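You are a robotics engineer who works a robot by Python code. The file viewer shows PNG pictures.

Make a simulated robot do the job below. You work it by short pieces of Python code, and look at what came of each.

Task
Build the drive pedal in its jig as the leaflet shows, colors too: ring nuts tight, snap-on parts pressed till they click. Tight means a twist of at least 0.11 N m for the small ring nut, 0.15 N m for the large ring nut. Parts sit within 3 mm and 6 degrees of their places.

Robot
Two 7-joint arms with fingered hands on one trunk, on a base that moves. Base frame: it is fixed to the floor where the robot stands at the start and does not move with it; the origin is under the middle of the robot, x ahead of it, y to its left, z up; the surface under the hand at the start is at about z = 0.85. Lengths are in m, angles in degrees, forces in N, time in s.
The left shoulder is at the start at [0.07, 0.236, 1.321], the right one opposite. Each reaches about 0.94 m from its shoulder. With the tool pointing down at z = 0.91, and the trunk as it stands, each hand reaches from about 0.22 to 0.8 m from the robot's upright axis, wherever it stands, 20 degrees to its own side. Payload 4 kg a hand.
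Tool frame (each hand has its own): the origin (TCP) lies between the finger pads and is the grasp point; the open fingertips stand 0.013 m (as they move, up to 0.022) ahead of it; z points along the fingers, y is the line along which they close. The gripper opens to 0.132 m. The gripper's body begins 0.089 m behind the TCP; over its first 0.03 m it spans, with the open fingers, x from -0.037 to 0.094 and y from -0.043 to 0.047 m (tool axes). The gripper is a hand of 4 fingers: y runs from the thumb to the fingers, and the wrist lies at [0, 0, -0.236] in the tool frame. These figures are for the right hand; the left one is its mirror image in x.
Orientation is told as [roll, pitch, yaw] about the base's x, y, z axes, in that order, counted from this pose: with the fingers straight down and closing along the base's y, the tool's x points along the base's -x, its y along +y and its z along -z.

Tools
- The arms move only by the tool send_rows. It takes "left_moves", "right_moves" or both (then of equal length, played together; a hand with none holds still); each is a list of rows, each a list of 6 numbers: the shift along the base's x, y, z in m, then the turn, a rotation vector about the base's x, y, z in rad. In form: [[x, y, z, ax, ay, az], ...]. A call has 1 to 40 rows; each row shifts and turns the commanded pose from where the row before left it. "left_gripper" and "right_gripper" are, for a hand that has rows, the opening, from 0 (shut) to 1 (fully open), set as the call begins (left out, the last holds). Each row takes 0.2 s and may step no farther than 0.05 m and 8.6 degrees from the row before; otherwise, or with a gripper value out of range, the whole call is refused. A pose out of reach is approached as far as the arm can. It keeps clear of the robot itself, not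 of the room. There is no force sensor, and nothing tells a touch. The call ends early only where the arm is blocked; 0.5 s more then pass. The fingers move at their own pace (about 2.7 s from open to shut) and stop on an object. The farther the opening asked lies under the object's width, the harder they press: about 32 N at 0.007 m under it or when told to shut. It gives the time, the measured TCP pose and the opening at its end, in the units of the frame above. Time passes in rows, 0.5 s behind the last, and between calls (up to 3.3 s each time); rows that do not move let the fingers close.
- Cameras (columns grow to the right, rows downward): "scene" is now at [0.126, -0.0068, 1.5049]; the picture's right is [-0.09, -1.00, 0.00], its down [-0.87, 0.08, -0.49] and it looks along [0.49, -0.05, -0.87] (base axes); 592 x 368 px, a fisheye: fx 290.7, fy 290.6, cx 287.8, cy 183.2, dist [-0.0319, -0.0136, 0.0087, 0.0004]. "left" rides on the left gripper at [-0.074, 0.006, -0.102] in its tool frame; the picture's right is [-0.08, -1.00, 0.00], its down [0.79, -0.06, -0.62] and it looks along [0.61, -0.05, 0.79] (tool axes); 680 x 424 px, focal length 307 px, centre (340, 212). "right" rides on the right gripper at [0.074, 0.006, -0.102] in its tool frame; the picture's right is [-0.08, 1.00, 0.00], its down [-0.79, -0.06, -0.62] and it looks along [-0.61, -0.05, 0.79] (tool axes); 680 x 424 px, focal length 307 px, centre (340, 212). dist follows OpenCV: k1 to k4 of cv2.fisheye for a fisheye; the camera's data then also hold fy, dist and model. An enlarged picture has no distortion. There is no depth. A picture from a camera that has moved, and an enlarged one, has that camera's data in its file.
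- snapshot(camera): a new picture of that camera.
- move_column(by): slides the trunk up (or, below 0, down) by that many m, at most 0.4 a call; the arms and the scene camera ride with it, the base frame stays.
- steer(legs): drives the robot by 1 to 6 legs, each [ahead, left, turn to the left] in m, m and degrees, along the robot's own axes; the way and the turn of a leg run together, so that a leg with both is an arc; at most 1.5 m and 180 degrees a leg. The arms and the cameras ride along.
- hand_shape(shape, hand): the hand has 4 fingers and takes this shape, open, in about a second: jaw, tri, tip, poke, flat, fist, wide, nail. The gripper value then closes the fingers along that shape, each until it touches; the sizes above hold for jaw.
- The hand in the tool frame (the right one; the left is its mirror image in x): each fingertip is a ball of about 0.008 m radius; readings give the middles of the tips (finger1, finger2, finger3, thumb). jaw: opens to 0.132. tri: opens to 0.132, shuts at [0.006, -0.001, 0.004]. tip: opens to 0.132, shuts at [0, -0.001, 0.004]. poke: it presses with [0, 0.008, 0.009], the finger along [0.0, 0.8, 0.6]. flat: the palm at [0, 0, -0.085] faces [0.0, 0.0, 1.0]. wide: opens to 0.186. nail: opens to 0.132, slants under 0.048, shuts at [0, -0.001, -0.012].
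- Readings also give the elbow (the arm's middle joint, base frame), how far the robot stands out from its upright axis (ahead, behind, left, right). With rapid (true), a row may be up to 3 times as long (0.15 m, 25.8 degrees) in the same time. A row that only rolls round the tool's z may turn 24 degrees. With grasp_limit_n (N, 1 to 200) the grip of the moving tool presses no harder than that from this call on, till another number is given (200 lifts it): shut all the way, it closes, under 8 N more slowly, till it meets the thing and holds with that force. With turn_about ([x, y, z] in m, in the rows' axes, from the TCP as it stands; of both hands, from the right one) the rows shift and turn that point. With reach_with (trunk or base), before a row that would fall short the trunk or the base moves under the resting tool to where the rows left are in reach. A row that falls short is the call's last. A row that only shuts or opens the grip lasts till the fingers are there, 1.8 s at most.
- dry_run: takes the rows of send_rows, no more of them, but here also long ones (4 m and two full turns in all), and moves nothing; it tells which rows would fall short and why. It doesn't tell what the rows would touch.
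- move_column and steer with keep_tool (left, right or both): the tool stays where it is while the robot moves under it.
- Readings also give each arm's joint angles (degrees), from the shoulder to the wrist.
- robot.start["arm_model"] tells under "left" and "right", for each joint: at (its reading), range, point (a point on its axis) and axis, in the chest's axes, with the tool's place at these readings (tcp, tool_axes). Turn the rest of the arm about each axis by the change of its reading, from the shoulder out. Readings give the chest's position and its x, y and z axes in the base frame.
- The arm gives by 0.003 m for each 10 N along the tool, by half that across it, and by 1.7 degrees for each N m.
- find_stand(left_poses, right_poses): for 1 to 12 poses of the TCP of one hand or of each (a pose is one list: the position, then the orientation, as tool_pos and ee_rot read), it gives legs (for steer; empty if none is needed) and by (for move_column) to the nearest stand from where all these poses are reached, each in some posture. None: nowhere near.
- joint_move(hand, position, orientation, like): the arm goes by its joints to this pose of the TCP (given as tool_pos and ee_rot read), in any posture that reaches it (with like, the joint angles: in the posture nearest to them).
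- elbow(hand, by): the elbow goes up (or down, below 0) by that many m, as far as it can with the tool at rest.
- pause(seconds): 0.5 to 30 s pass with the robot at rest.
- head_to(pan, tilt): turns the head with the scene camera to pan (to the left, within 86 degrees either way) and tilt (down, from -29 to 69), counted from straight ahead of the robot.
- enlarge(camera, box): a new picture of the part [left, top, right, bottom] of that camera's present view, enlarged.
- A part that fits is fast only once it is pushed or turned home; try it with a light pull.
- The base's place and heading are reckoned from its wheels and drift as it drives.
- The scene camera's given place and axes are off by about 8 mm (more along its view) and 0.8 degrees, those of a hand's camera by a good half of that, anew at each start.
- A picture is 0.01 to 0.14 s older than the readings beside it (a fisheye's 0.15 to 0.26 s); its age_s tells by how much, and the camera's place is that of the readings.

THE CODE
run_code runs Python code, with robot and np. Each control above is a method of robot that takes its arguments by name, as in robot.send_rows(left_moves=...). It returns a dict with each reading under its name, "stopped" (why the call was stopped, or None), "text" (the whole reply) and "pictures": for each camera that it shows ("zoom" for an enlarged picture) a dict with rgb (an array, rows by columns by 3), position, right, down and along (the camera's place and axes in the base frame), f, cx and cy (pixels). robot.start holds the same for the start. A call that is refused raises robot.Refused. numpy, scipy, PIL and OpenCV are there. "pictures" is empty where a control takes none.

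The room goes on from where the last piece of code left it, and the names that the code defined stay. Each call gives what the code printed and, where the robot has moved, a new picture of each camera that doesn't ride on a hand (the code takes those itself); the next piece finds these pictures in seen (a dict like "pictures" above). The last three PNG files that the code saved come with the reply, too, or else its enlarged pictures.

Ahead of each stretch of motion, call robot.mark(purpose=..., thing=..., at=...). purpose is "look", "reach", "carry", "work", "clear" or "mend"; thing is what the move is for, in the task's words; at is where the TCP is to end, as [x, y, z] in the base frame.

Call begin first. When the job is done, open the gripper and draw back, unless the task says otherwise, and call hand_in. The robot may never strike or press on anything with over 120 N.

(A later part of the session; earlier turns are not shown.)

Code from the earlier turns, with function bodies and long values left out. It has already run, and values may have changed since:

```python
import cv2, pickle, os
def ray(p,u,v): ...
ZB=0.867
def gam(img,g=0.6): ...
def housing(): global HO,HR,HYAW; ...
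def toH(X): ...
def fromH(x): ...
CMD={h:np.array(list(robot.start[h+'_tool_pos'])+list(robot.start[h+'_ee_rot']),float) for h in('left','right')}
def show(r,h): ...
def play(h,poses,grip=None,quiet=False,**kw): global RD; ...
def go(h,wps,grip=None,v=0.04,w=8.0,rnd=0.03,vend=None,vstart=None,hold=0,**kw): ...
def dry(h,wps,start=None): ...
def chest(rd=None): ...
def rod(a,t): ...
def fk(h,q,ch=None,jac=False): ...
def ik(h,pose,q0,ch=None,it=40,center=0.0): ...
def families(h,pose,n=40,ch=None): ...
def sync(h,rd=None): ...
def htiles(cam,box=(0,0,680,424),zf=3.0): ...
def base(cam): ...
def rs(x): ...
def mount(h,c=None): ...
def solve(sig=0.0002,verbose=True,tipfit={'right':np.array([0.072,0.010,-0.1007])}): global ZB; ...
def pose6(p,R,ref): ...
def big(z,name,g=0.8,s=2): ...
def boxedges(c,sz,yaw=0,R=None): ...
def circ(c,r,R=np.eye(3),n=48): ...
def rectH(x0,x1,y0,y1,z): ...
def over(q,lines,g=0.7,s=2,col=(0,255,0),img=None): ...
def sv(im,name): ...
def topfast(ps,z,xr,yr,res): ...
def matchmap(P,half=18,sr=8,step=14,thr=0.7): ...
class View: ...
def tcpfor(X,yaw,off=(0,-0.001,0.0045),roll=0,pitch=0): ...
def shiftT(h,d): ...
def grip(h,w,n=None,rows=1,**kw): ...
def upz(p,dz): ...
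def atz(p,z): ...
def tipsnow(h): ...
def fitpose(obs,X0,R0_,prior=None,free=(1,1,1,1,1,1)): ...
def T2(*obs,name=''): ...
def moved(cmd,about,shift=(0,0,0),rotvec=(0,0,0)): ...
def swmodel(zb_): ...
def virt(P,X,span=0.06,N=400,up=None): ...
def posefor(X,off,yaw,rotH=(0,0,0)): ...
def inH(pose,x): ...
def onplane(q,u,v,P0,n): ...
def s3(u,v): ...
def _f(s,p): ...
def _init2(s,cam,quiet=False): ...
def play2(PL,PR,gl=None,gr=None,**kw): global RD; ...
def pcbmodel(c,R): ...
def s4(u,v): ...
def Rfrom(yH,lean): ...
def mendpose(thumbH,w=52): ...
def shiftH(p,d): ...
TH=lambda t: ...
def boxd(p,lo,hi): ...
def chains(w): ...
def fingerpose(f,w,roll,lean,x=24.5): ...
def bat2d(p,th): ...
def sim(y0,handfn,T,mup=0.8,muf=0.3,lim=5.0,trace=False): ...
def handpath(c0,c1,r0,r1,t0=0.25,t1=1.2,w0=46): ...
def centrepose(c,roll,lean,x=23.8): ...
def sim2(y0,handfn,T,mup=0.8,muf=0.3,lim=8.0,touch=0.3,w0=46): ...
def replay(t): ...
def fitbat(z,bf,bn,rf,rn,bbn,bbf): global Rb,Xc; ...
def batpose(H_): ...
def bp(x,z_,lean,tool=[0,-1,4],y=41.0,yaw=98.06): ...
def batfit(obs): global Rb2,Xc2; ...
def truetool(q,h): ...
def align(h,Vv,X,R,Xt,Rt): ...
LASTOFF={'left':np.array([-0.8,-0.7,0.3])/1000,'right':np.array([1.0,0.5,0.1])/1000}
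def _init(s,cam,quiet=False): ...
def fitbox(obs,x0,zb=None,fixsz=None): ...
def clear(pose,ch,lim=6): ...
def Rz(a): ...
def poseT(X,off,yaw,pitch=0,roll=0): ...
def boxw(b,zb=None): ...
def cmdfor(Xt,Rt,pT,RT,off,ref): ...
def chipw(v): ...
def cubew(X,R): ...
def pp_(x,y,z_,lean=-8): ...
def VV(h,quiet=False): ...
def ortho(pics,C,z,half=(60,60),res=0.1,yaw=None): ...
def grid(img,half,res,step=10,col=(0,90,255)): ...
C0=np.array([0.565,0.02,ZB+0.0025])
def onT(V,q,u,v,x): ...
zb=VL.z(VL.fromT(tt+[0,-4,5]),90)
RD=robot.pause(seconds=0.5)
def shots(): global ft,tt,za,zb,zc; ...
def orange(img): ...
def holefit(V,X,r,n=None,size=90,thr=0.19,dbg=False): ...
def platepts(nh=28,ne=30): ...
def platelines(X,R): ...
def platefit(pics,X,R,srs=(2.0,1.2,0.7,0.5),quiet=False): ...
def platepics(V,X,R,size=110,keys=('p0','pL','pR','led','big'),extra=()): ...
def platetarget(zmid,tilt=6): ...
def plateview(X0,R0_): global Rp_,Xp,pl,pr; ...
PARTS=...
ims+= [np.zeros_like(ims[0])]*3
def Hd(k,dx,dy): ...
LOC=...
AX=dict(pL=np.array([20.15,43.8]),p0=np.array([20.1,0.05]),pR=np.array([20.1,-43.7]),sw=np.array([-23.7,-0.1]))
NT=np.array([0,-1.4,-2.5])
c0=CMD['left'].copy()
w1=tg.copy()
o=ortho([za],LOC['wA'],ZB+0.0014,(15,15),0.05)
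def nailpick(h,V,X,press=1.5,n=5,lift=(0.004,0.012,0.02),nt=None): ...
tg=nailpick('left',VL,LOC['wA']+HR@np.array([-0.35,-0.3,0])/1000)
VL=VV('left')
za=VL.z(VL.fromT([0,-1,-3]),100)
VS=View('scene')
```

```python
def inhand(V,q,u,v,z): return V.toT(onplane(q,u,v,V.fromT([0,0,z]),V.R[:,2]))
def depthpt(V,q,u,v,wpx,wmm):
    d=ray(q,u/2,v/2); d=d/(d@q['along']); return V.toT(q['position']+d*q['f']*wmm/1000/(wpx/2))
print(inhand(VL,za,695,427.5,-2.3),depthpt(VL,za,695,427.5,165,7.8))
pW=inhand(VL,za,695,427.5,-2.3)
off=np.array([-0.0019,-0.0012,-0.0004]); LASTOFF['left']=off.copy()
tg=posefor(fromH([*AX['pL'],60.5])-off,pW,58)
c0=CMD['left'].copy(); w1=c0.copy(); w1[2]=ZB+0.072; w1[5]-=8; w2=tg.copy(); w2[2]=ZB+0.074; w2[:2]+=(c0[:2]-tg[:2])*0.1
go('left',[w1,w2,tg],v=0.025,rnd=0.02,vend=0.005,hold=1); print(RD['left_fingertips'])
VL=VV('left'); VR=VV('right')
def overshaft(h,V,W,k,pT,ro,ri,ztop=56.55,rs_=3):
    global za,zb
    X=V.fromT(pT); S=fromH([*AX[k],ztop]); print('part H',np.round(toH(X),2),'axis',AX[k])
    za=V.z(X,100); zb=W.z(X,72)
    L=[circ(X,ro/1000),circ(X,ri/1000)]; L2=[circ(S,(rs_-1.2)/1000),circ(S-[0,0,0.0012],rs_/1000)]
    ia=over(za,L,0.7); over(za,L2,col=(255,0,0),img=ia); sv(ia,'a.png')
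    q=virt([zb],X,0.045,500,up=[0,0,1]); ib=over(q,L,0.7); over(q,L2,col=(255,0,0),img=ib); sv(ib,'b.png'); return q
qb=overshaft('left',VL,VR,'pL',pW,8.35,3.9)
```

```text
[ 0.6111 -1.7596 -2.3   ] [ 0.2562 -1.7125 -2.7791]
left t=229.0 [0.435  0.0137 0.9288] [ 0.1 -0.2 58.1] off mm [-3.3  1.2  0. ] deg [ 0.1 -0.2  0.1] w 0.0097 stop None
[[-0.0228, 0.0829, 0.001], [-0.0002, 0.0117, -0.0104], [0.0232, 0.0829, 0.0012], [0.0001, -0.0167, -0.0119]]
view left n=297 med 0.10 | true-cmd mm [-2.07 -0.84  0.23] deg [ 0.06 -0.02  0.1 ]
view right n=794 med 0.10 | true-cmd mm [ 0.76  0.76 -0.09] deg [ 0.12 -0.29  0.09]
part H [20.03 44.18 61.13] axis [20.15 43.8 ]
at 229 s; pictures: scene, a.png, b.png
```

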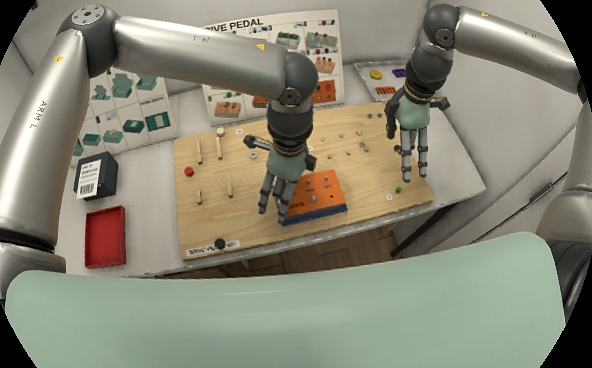

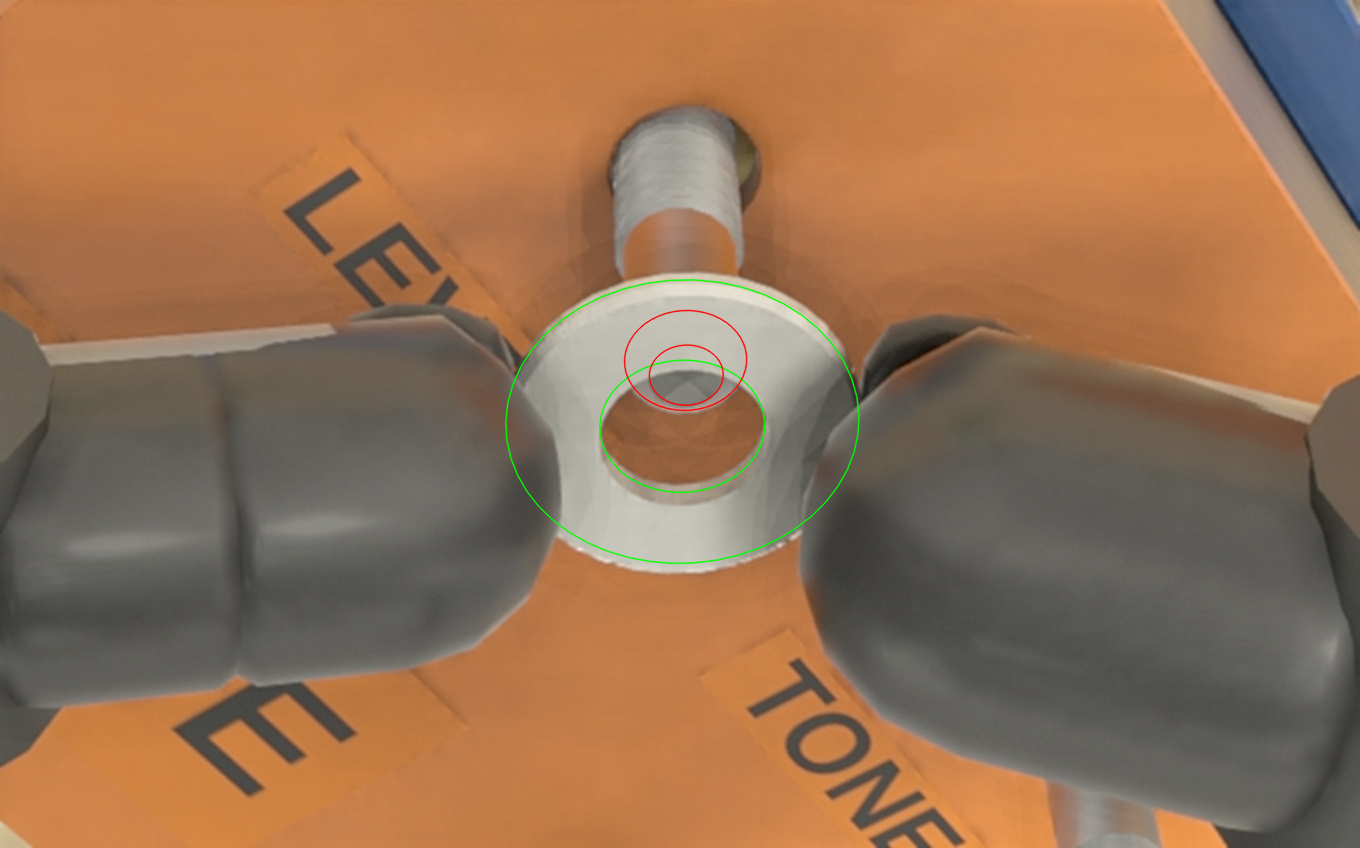

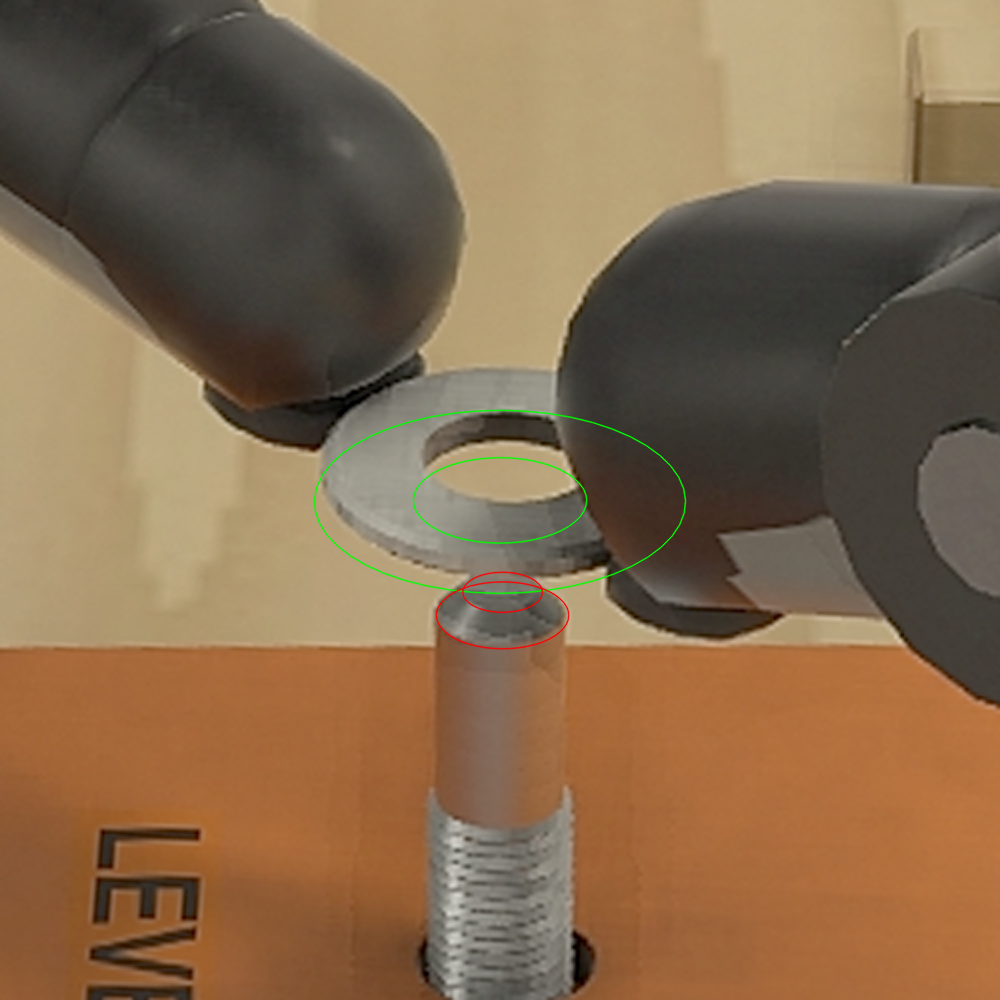

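```python
Xw=T2((za,682.5,428),(qb,508,470),name='washer'); pW=VL.toT(Xw); print(pW)
def threadon(h,V,pT,k,zs,corr=(0,0)):
    X=toH(V.fromT(pT)); c0=CMD[h].copy(); d=AX[k]-X[:2]+np.array(corr)
    return play(h,[shiftH(c0,[d[0],d[1],z-X[2]]) for z in zs])
threadon('left',VL,pW,'pL',[59.5,56,52,48])
VL=VV('left'); qb=overshaft('left',VL,VR,'pL',pW,8.35,3.9)
```

```text
washer H [20.44 44.87 62.27] W [0.4377 0.0109 0.9324] err 0.05
[-0.1799 -1.6225 -3.4416]
left t=230.1 [0.4353 0.0124 0.9146] [ 0.1 -0.1 58.1] off mm [-2.8  1.   0.1] deg [ 0.1 -0.1  0.1] w 0.0097 stop None
view left n=200 med 0.10 | true-cmd mm [-1.81 -1.49  0.79] deg [0.09 0.   0.09]
part H [20.32 43.12 48.56] axis [20.15 43.8 ]
at 230 s; pictures: scene, a.png, b.png
```

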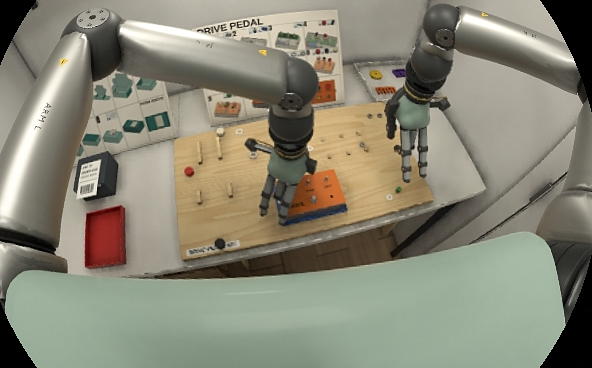

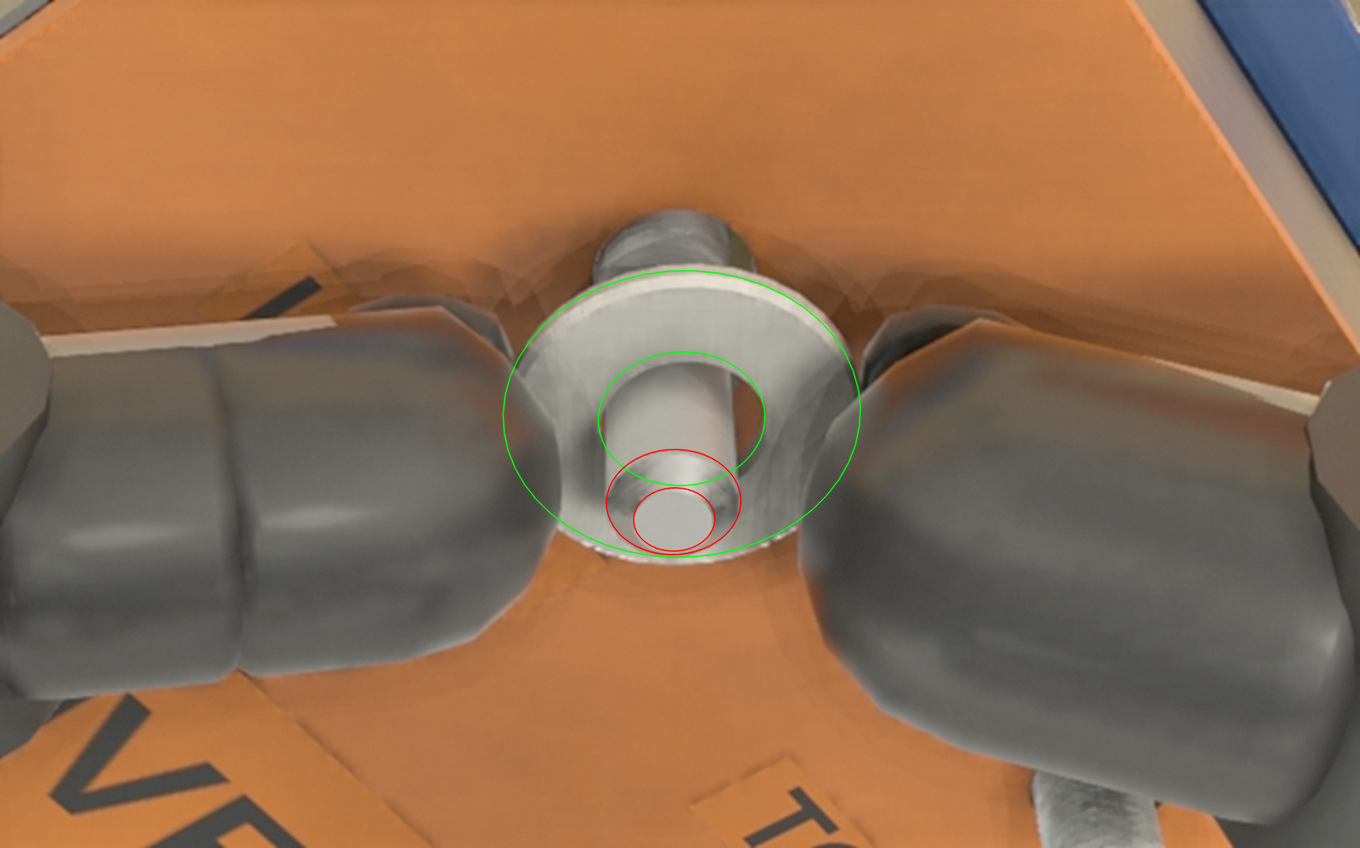

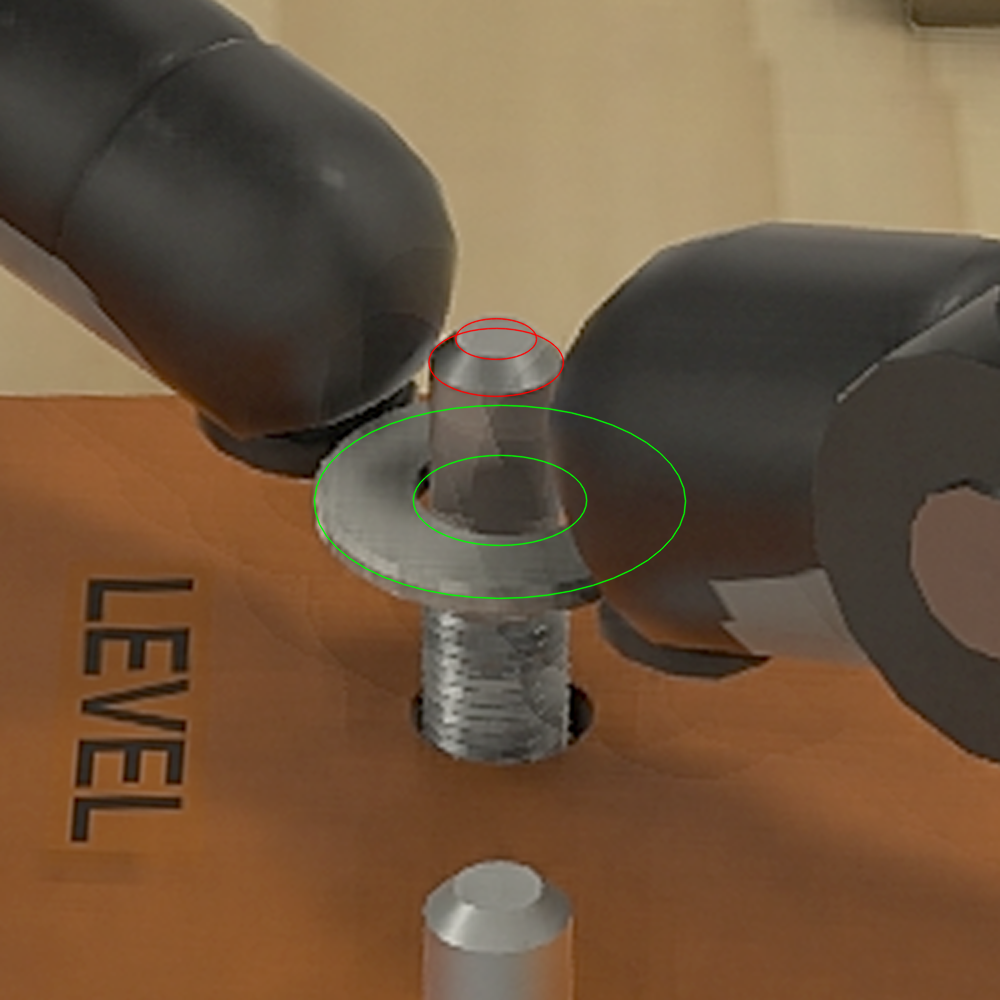

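```python
threadon('left',VL,pW,'pL',[47.6,45.5,42.5,39.6],corr=(0,-0.1))
VL=VV('left'); qb=overshaft('left',VL,VR,'pL',pW,8.35,3.9)
```

```text
left t=231.2 [0.4345 0.0122 0.9054] [ 0.1 -0.2 58.1] off mm [-3.4  0.3 -0.1] deg [ 0.1 -0.2  0.1] w 0.01 stop None
view left n=122 med 0.11 | true-cmd mm [-1.52 -1.58  0.31] deg [ 0.09 -0.03  0.13]
part H [20.43 43.58 39.12] axis [20.15 43.8 ]
at 231 s; pictures: scene, a.png, b.png
```

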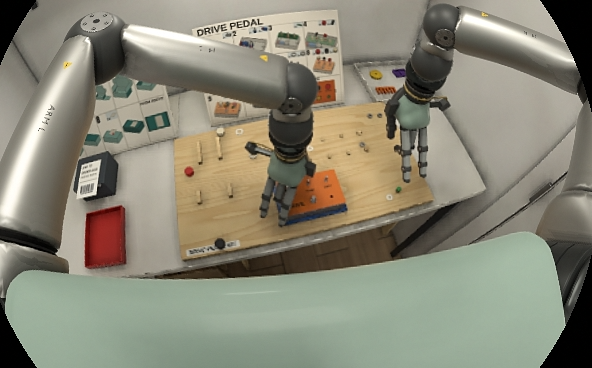

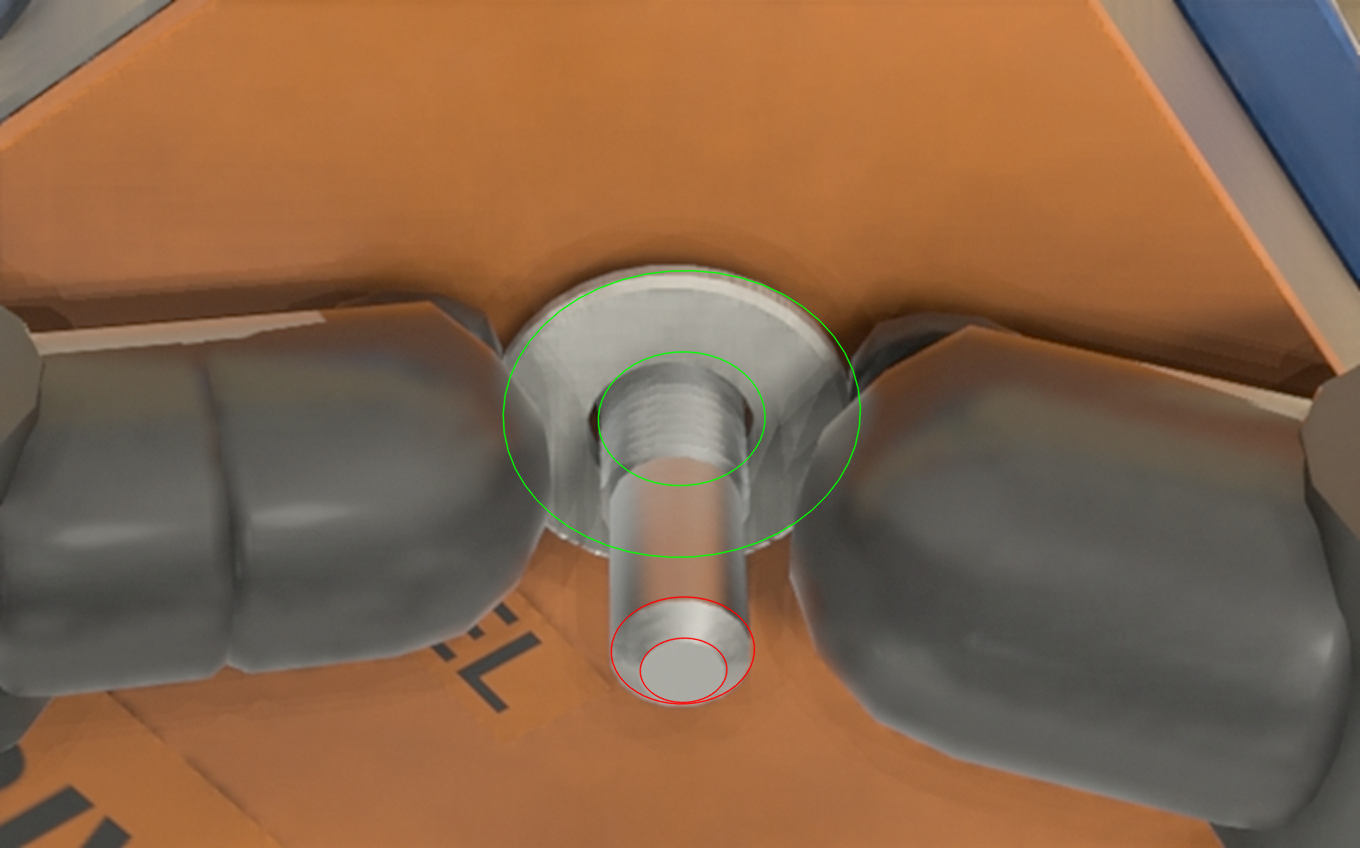

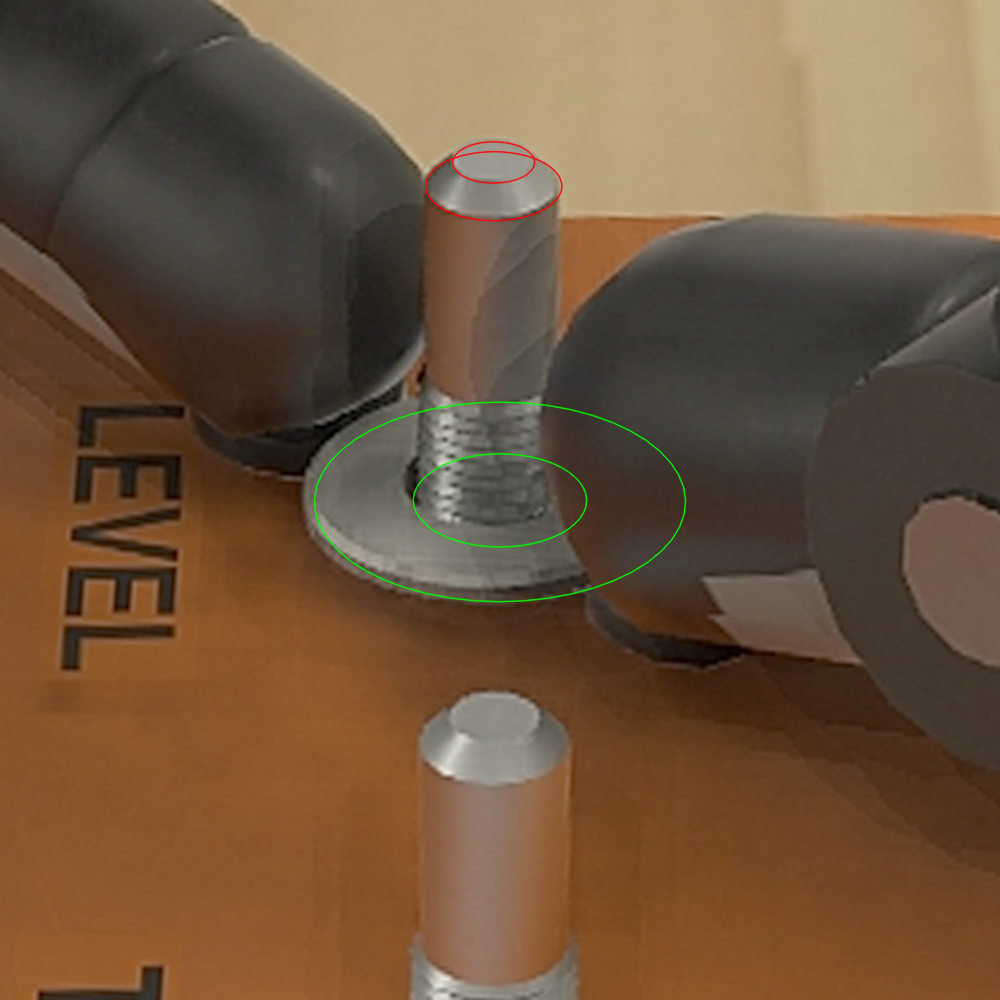

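```python
c0=CMD['left'].copy()
robot.mark(purpose='clear',thing='small washer',at=[float(x) for x in upz(c0,0.03)[:3]])
LASTOFF['left']=np.array([-0.0016,-0.0028,-0.0003])
tg=posefor(upz(LOC['wL'],0.007)-LASTOFF['left'],NT,83)
w1=upz(c0,0.034); w2=tg.copy(); w2[2]=ZB+0.05; w2[:2]+=(c0[:2]-tg[:2])*0.08
dry('left',[w1,w2,tg])
play('left',[c0,upz(c0,0.003)],grip=0.026)
robot.mark(purpose='reach',thing='large washer',at=[float(tg[0]),float(tg[1]),ZB-0.003])
go('left',[w1,w2,tg],v=0.04,rnd=0.012,vend=0.006,hold=1)
VL=VV('left')
def lookpart(V,k,zt,size=130,half=15):
    global za
    za=V.z(LOC[k],size); big(za,'a.png',0.6,1)
    o=ortho([za],LOC[k],ZB+zt/1000,(half,half),0.05); sv(grid(gam(o,0.8),(half,half),0.05,5),'b.png'); print('part in tool',V.toT(LOC[k]))
lookpart(VL,'wL',0.7)
VR=VV('right'); big(VR.z(fromH([0,20,40]),72),'c.png',0.8,1)
```

```text
every row is in reach
left fingertips at the last pose, as now bent (base frame): [[0.567, 0.167, 0.872], [0.633, 0.136, 0.884], [0.56, 0.122, 0.873], [0.66, 0.132, 0.887]]
left t=233.1 [0.4354 0.0114 0.9086] [ 0.1 -0.1 58.1] off mm [-2.5 -0.5  0.1] deg [ 0.1 -0.1  0.1] w 0.0256 stop None
left t=235.9 [0.6444 0.133  0.8742] [ 0.  -0.2 82.9] off mm [-3.7 -0.5 -0.8] deg [ 0.  -0.2 -0.1] w 0.0255 stop None
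view left n=121 med 0.09 | true-cmd mm [-2.18 -3.77 -0.06] deg [ 0.05 -0.06 -0.09]
part in tool [-1.0327 -1.8588  4.7431]
view right n=882 med 0.12 | true-cmd mm [ 0.7   0.72 -0.11] deg [ 0.09 -0.29  0.07]
at 236 s; pictures: scene, a.png, b.png, c.png
```

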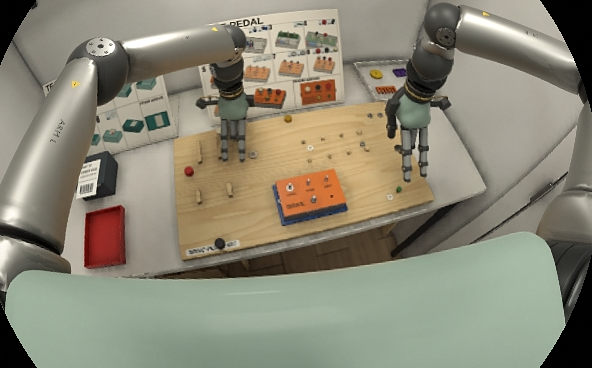

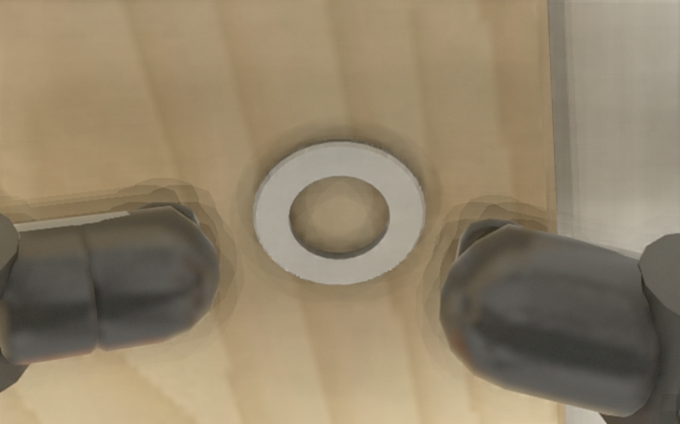

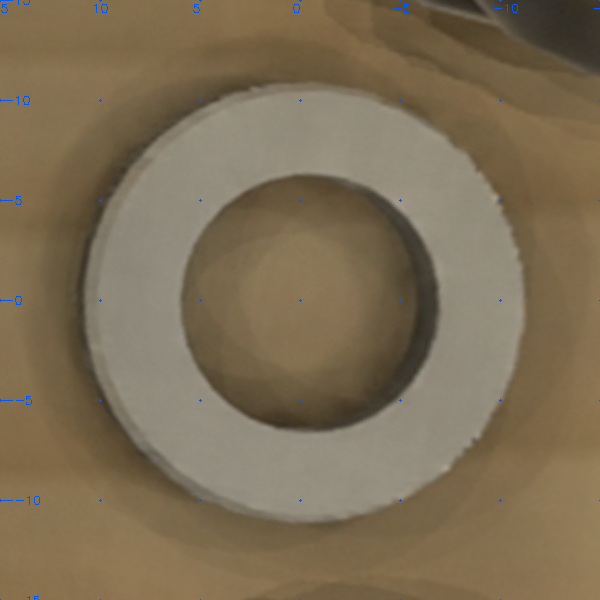

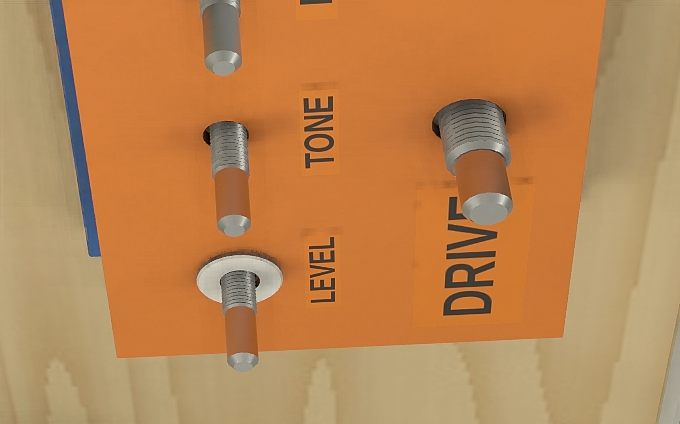

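```python
tg=nailpick('left',VL,LOC['wL']+HR@np.array([-0.1,-0.15,0])/1000)
robot.mark(purpose='carry',thing='large washer',at=[float(x) for x in fromH([*AX['sw'],36])])
play('left',[upz(tg,z) for z in(0.005,0.013,0.021)]); print(RD['left_fingertips'])
VL=VV('left'); za=VL.z(VL.fromT([0,-1,-3]),100); big(za,'a.png',0.6)
```

```text
left t=236.7 [0.6465 0.1343 0.8665] [-0.1 -0.2 82.9] off mm [-2.1  0.   0.3] deg [-0.1 -0.2 -0.1] w 0.0257 stop None
 tips [[-0.0003, 0.0207, -0.011], [-0.0004, -0.0221, -0.0129]]
left t=237.4 [0.6467 0.1343 0.8666] [-0.1 -0.2 82.9] off mm [-1.9  0.   0.4] deg [-0.1 -0.2 -0.1] w 0.0181 stop None
  tips [0.0003, 0.0155, -0.011] [-0.0001, -0.0178, -0.0133]
left t=238.5 [0.6463 0.1345 0.8858] [-0.1 -0.2 82.9] off mm [-2.3  0.2 -1.4] deg [-0.1 -0.2 -0.1] w 0.0146 stop None
[[-0.0233, 0.0876, 0.0002], [-0.0003, 0.0149, -0.0111], [0.0225, 0.0882, -0.0021], [-0.0007, -0.0175, -0.0114]]
view left n=126 med 0.10 | true-cmd mm [-1.65 -2.75 -0.7 ] deg [-0.07 -0.1  -0.06]
at 239 s; pictures: scene, a.png
```

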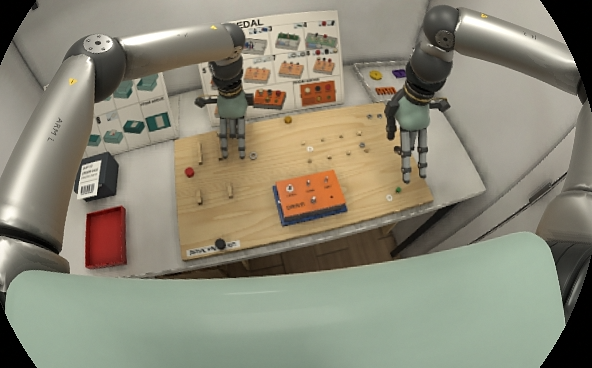

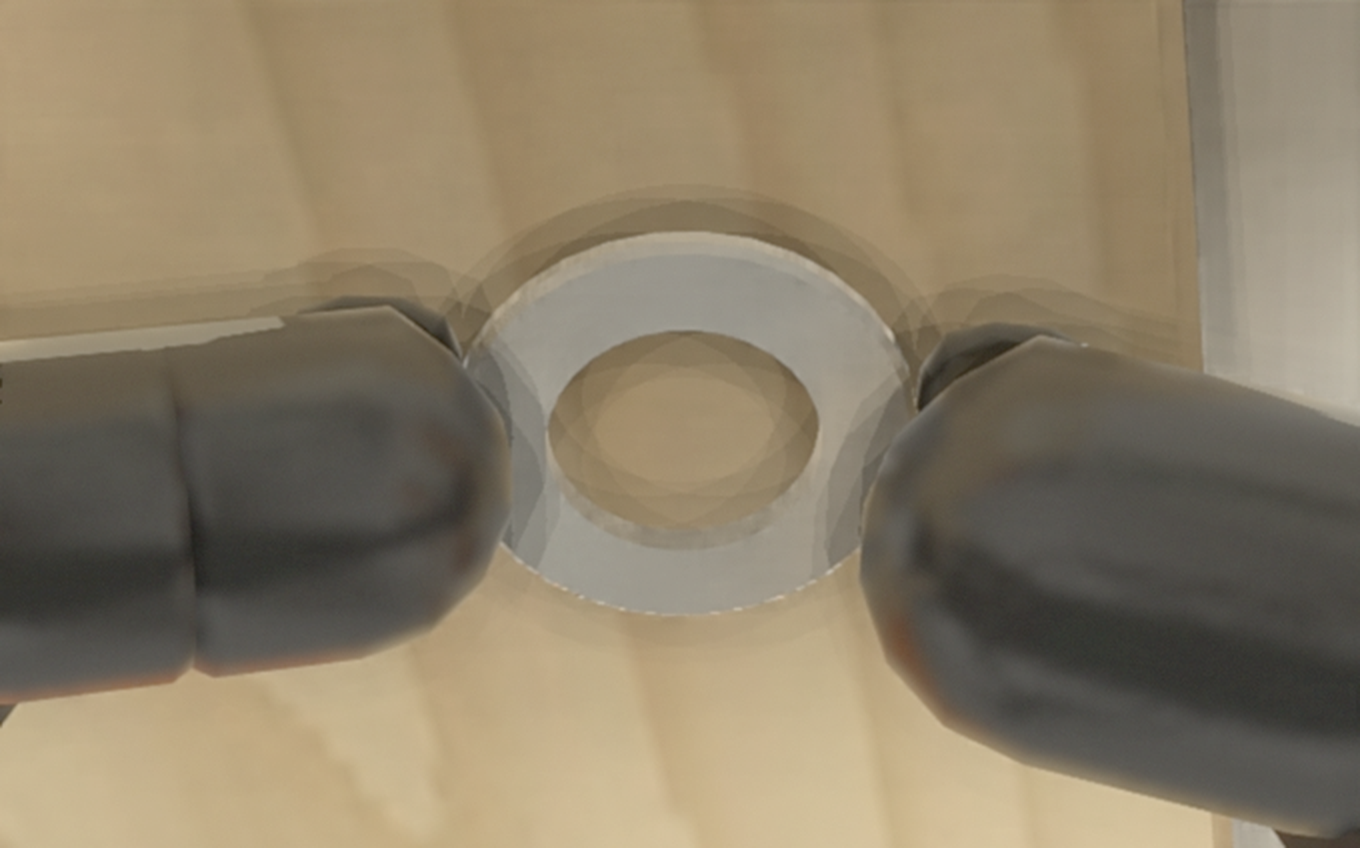

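```python
pW=inhand(VL,za,683.5,431.5,-3.2); print(pW)
off=np.array([-0.0018,-0.0013,0.0002]); LASTOFF['left']=off.copy()
tg=posefor(fromH([*AX['sw'],60.5])-off,pW,68)
c0=CMD['left'].copy(); w1=c0+(tg-c0)*0.3; w1[2]=ZB+0.076; w2=c0+(tg-c0)*0.96; w2[2]=ZB+0.076
go('left',[w1,w2,tg],v=0.035,rnd=0.03,vend=0.005,hold=1); print(RD['left_fingertips'])
VL=VV('left'); VR=VV('right')
qb=overshaft('left',VL,VR,'sw',pW,10.95,6.4,55.8,4.4)
```

```text
[ 0.2193 -1.1532 -3.2   ]
left t=241.5 [ 0.3964 -0.0365  0.9259] [ 0.4 -0.1 68.2] off mm [-4.7  1.4 -1.4] deg [ 0.4 -0.1  0.2] w 0.0146 stop None
[[-0.023, 0.0824, 0.0005], [-0.0003, 0.0149, -0.0111], [0.0233, 0.0841, 0.001], [0.0006, -0.0186, -0.0126]]
view left n=271 med 0.09 | true-cmd mm [-2.2  -1.21 -0.63] deg [0.38 0.   0.15]
view right n=750 med 0.11 | true-cmd mm [ 0.72  0.86 -0.11] deg [ 0.12 -0.28  0.09]
part H [-24.06   0.04  59.67] axis [-23.7  -0.1]
at 242 s; pictures: scene, a.png, b.png
```

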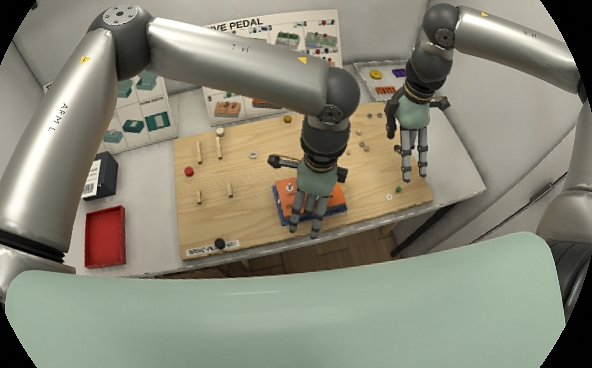

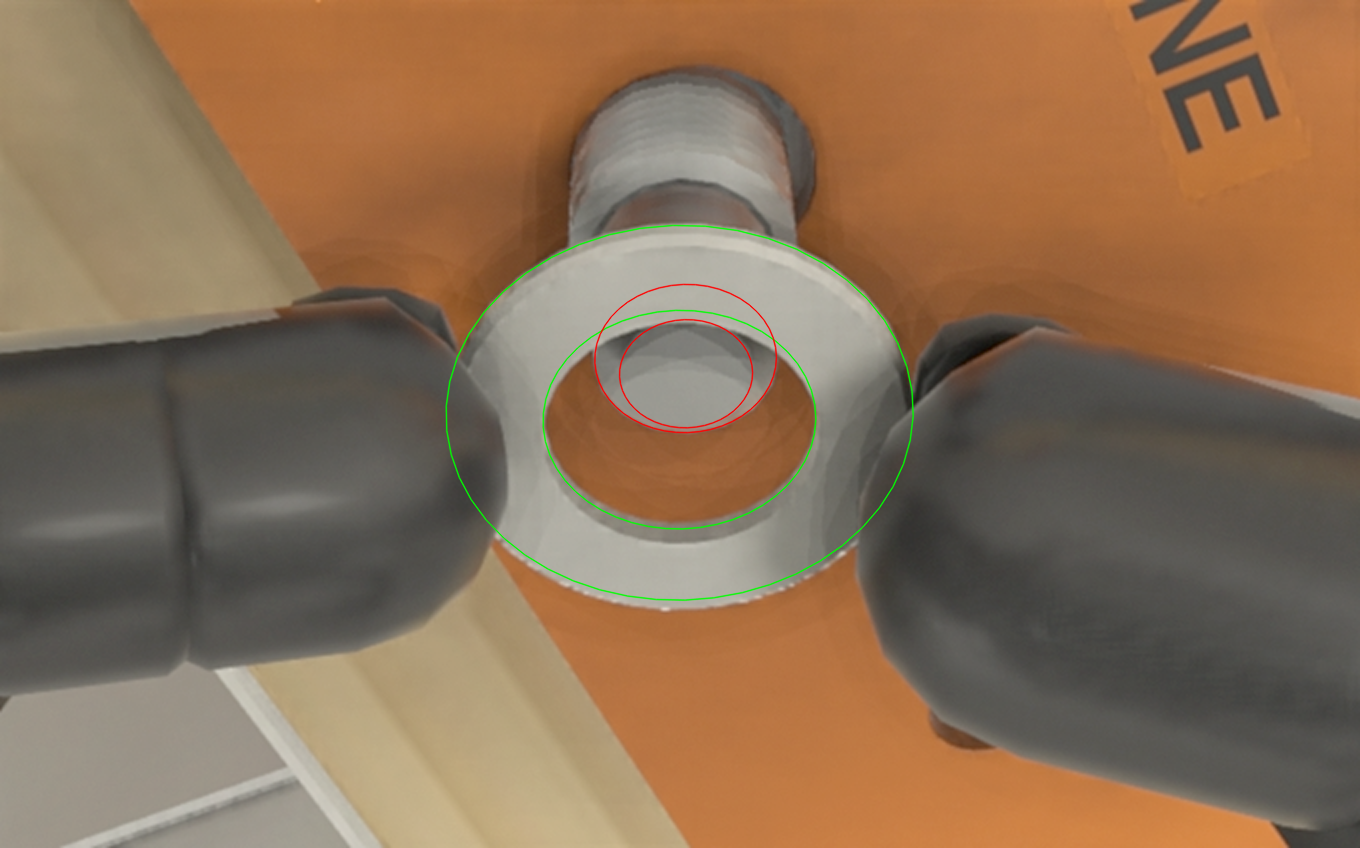

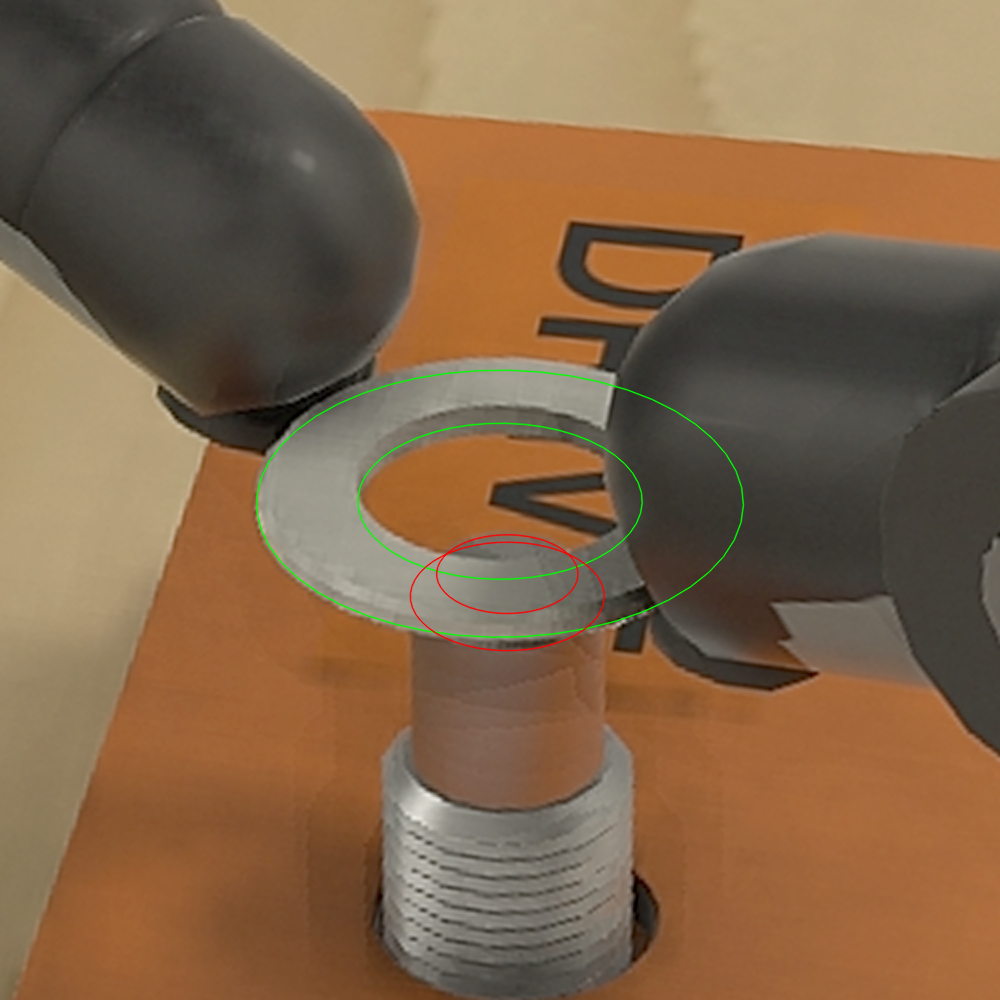

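```python
threadon('left',VL,pW,'sw',[57,53,49,45.5,42,39.2],corr=(-0.1,-0.1))
VL=VV('left'); qb=overshaft('left',VL,VR,'sw',pW,10.95,6.4,55.8,4.4)
```

```text
left t=243.1 [ 0.3993 -0.0376  0.9062] [-0.1 -0.3 67.7] off mm [-2.1  0.5 -0.6] deg [-0.1 -0.3 -0.3] w 0.0146 stop None
view left n=155 med 0.08 | true-cmd mm [-1.48 -1.32 -0.13] deg [ 0.02 -0.14 -0.35]
part H [-23.13  -0.41  39.7 ] axis [-23.7  -0.1]
at 243 s; pictures: scene, a.png, b.png
```

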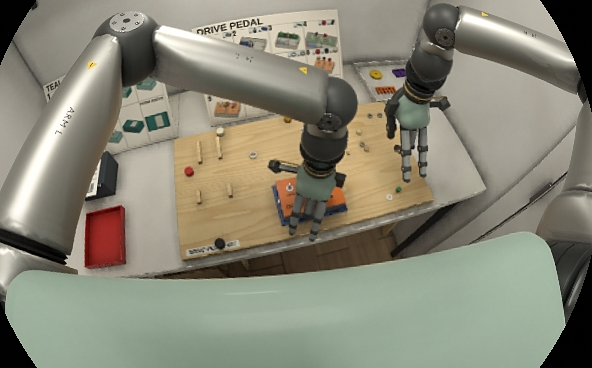

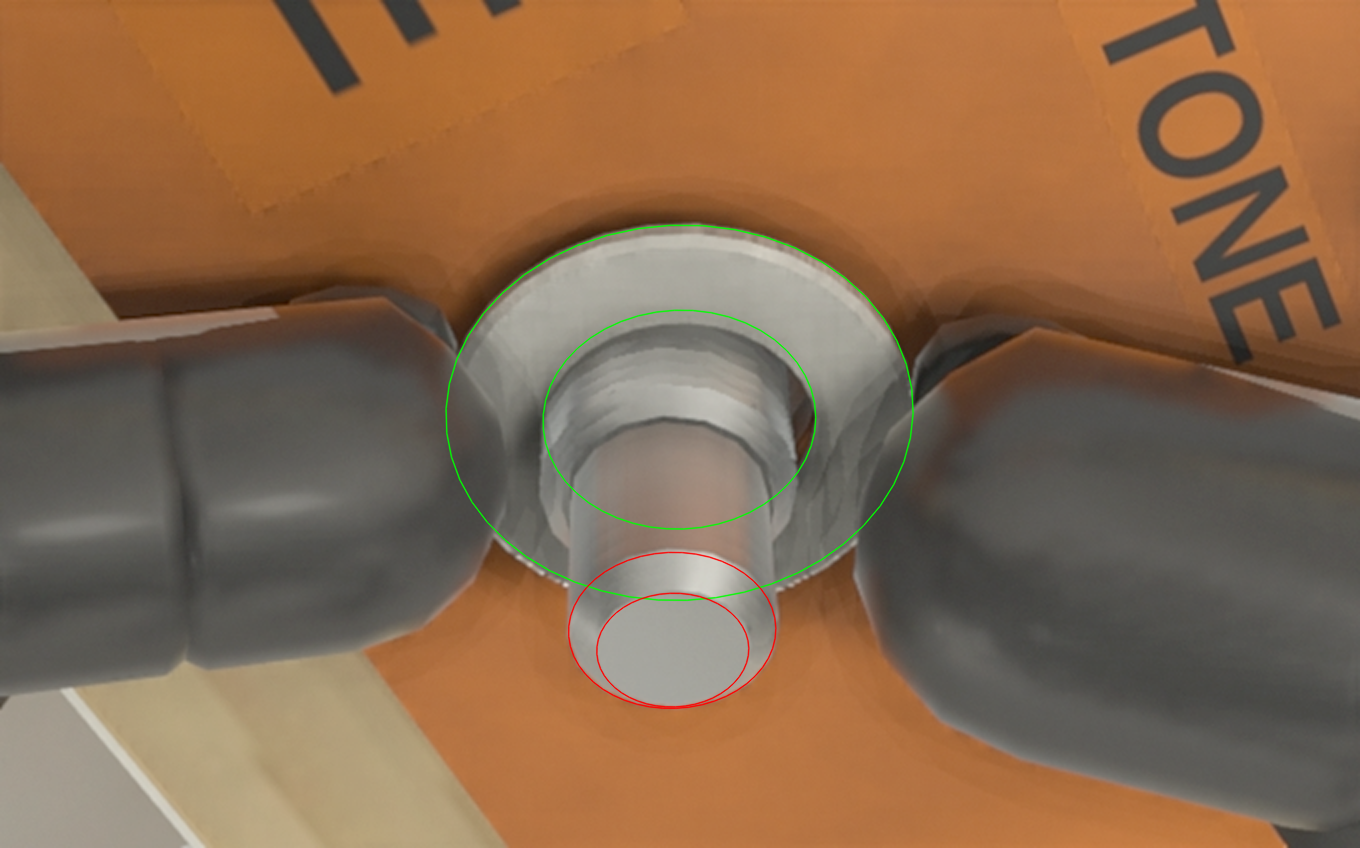

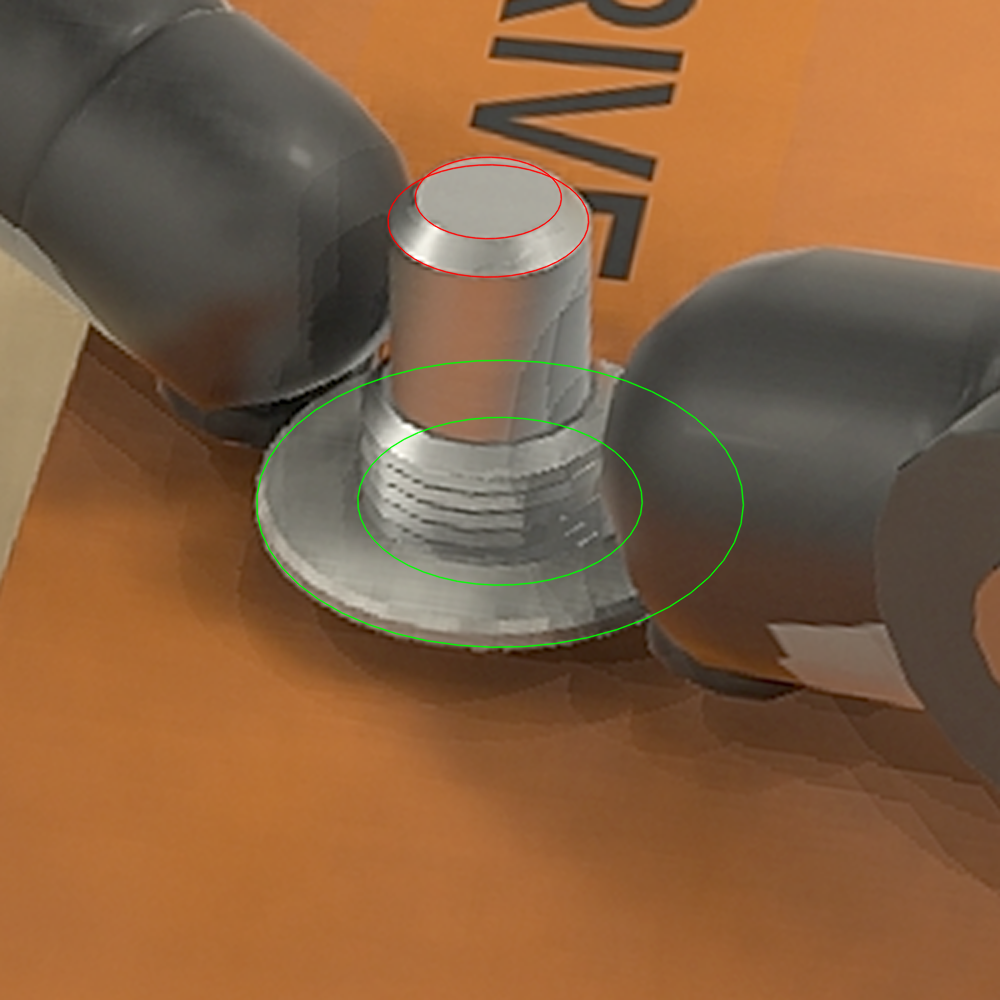

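```python
Cc=fromH([150,-150,0])
ts=[VR.z(fromH([x,y,0]),200) for x in(100,160,220) for y in(-60,-130,-200,-280)]
o=ortho(ts,Cc,ZB,(100,160),0.25); o=grid(o,(100,160),0.25,20); sv(o,'a.png')
VS=View('scene'); ts=[VS.z(fromH([x,y,0]),90) for x in(100,200) for y in(-40,-150,-260)]
o=ortho(ts,Cc,ZB,(100,160),0.25); o=grid(o,(100,160),0.25,20); sv(o,'b.png')
```

```text
view scene n=1311 med 0.11
at 243 s; pictures: a.png, b.png
```

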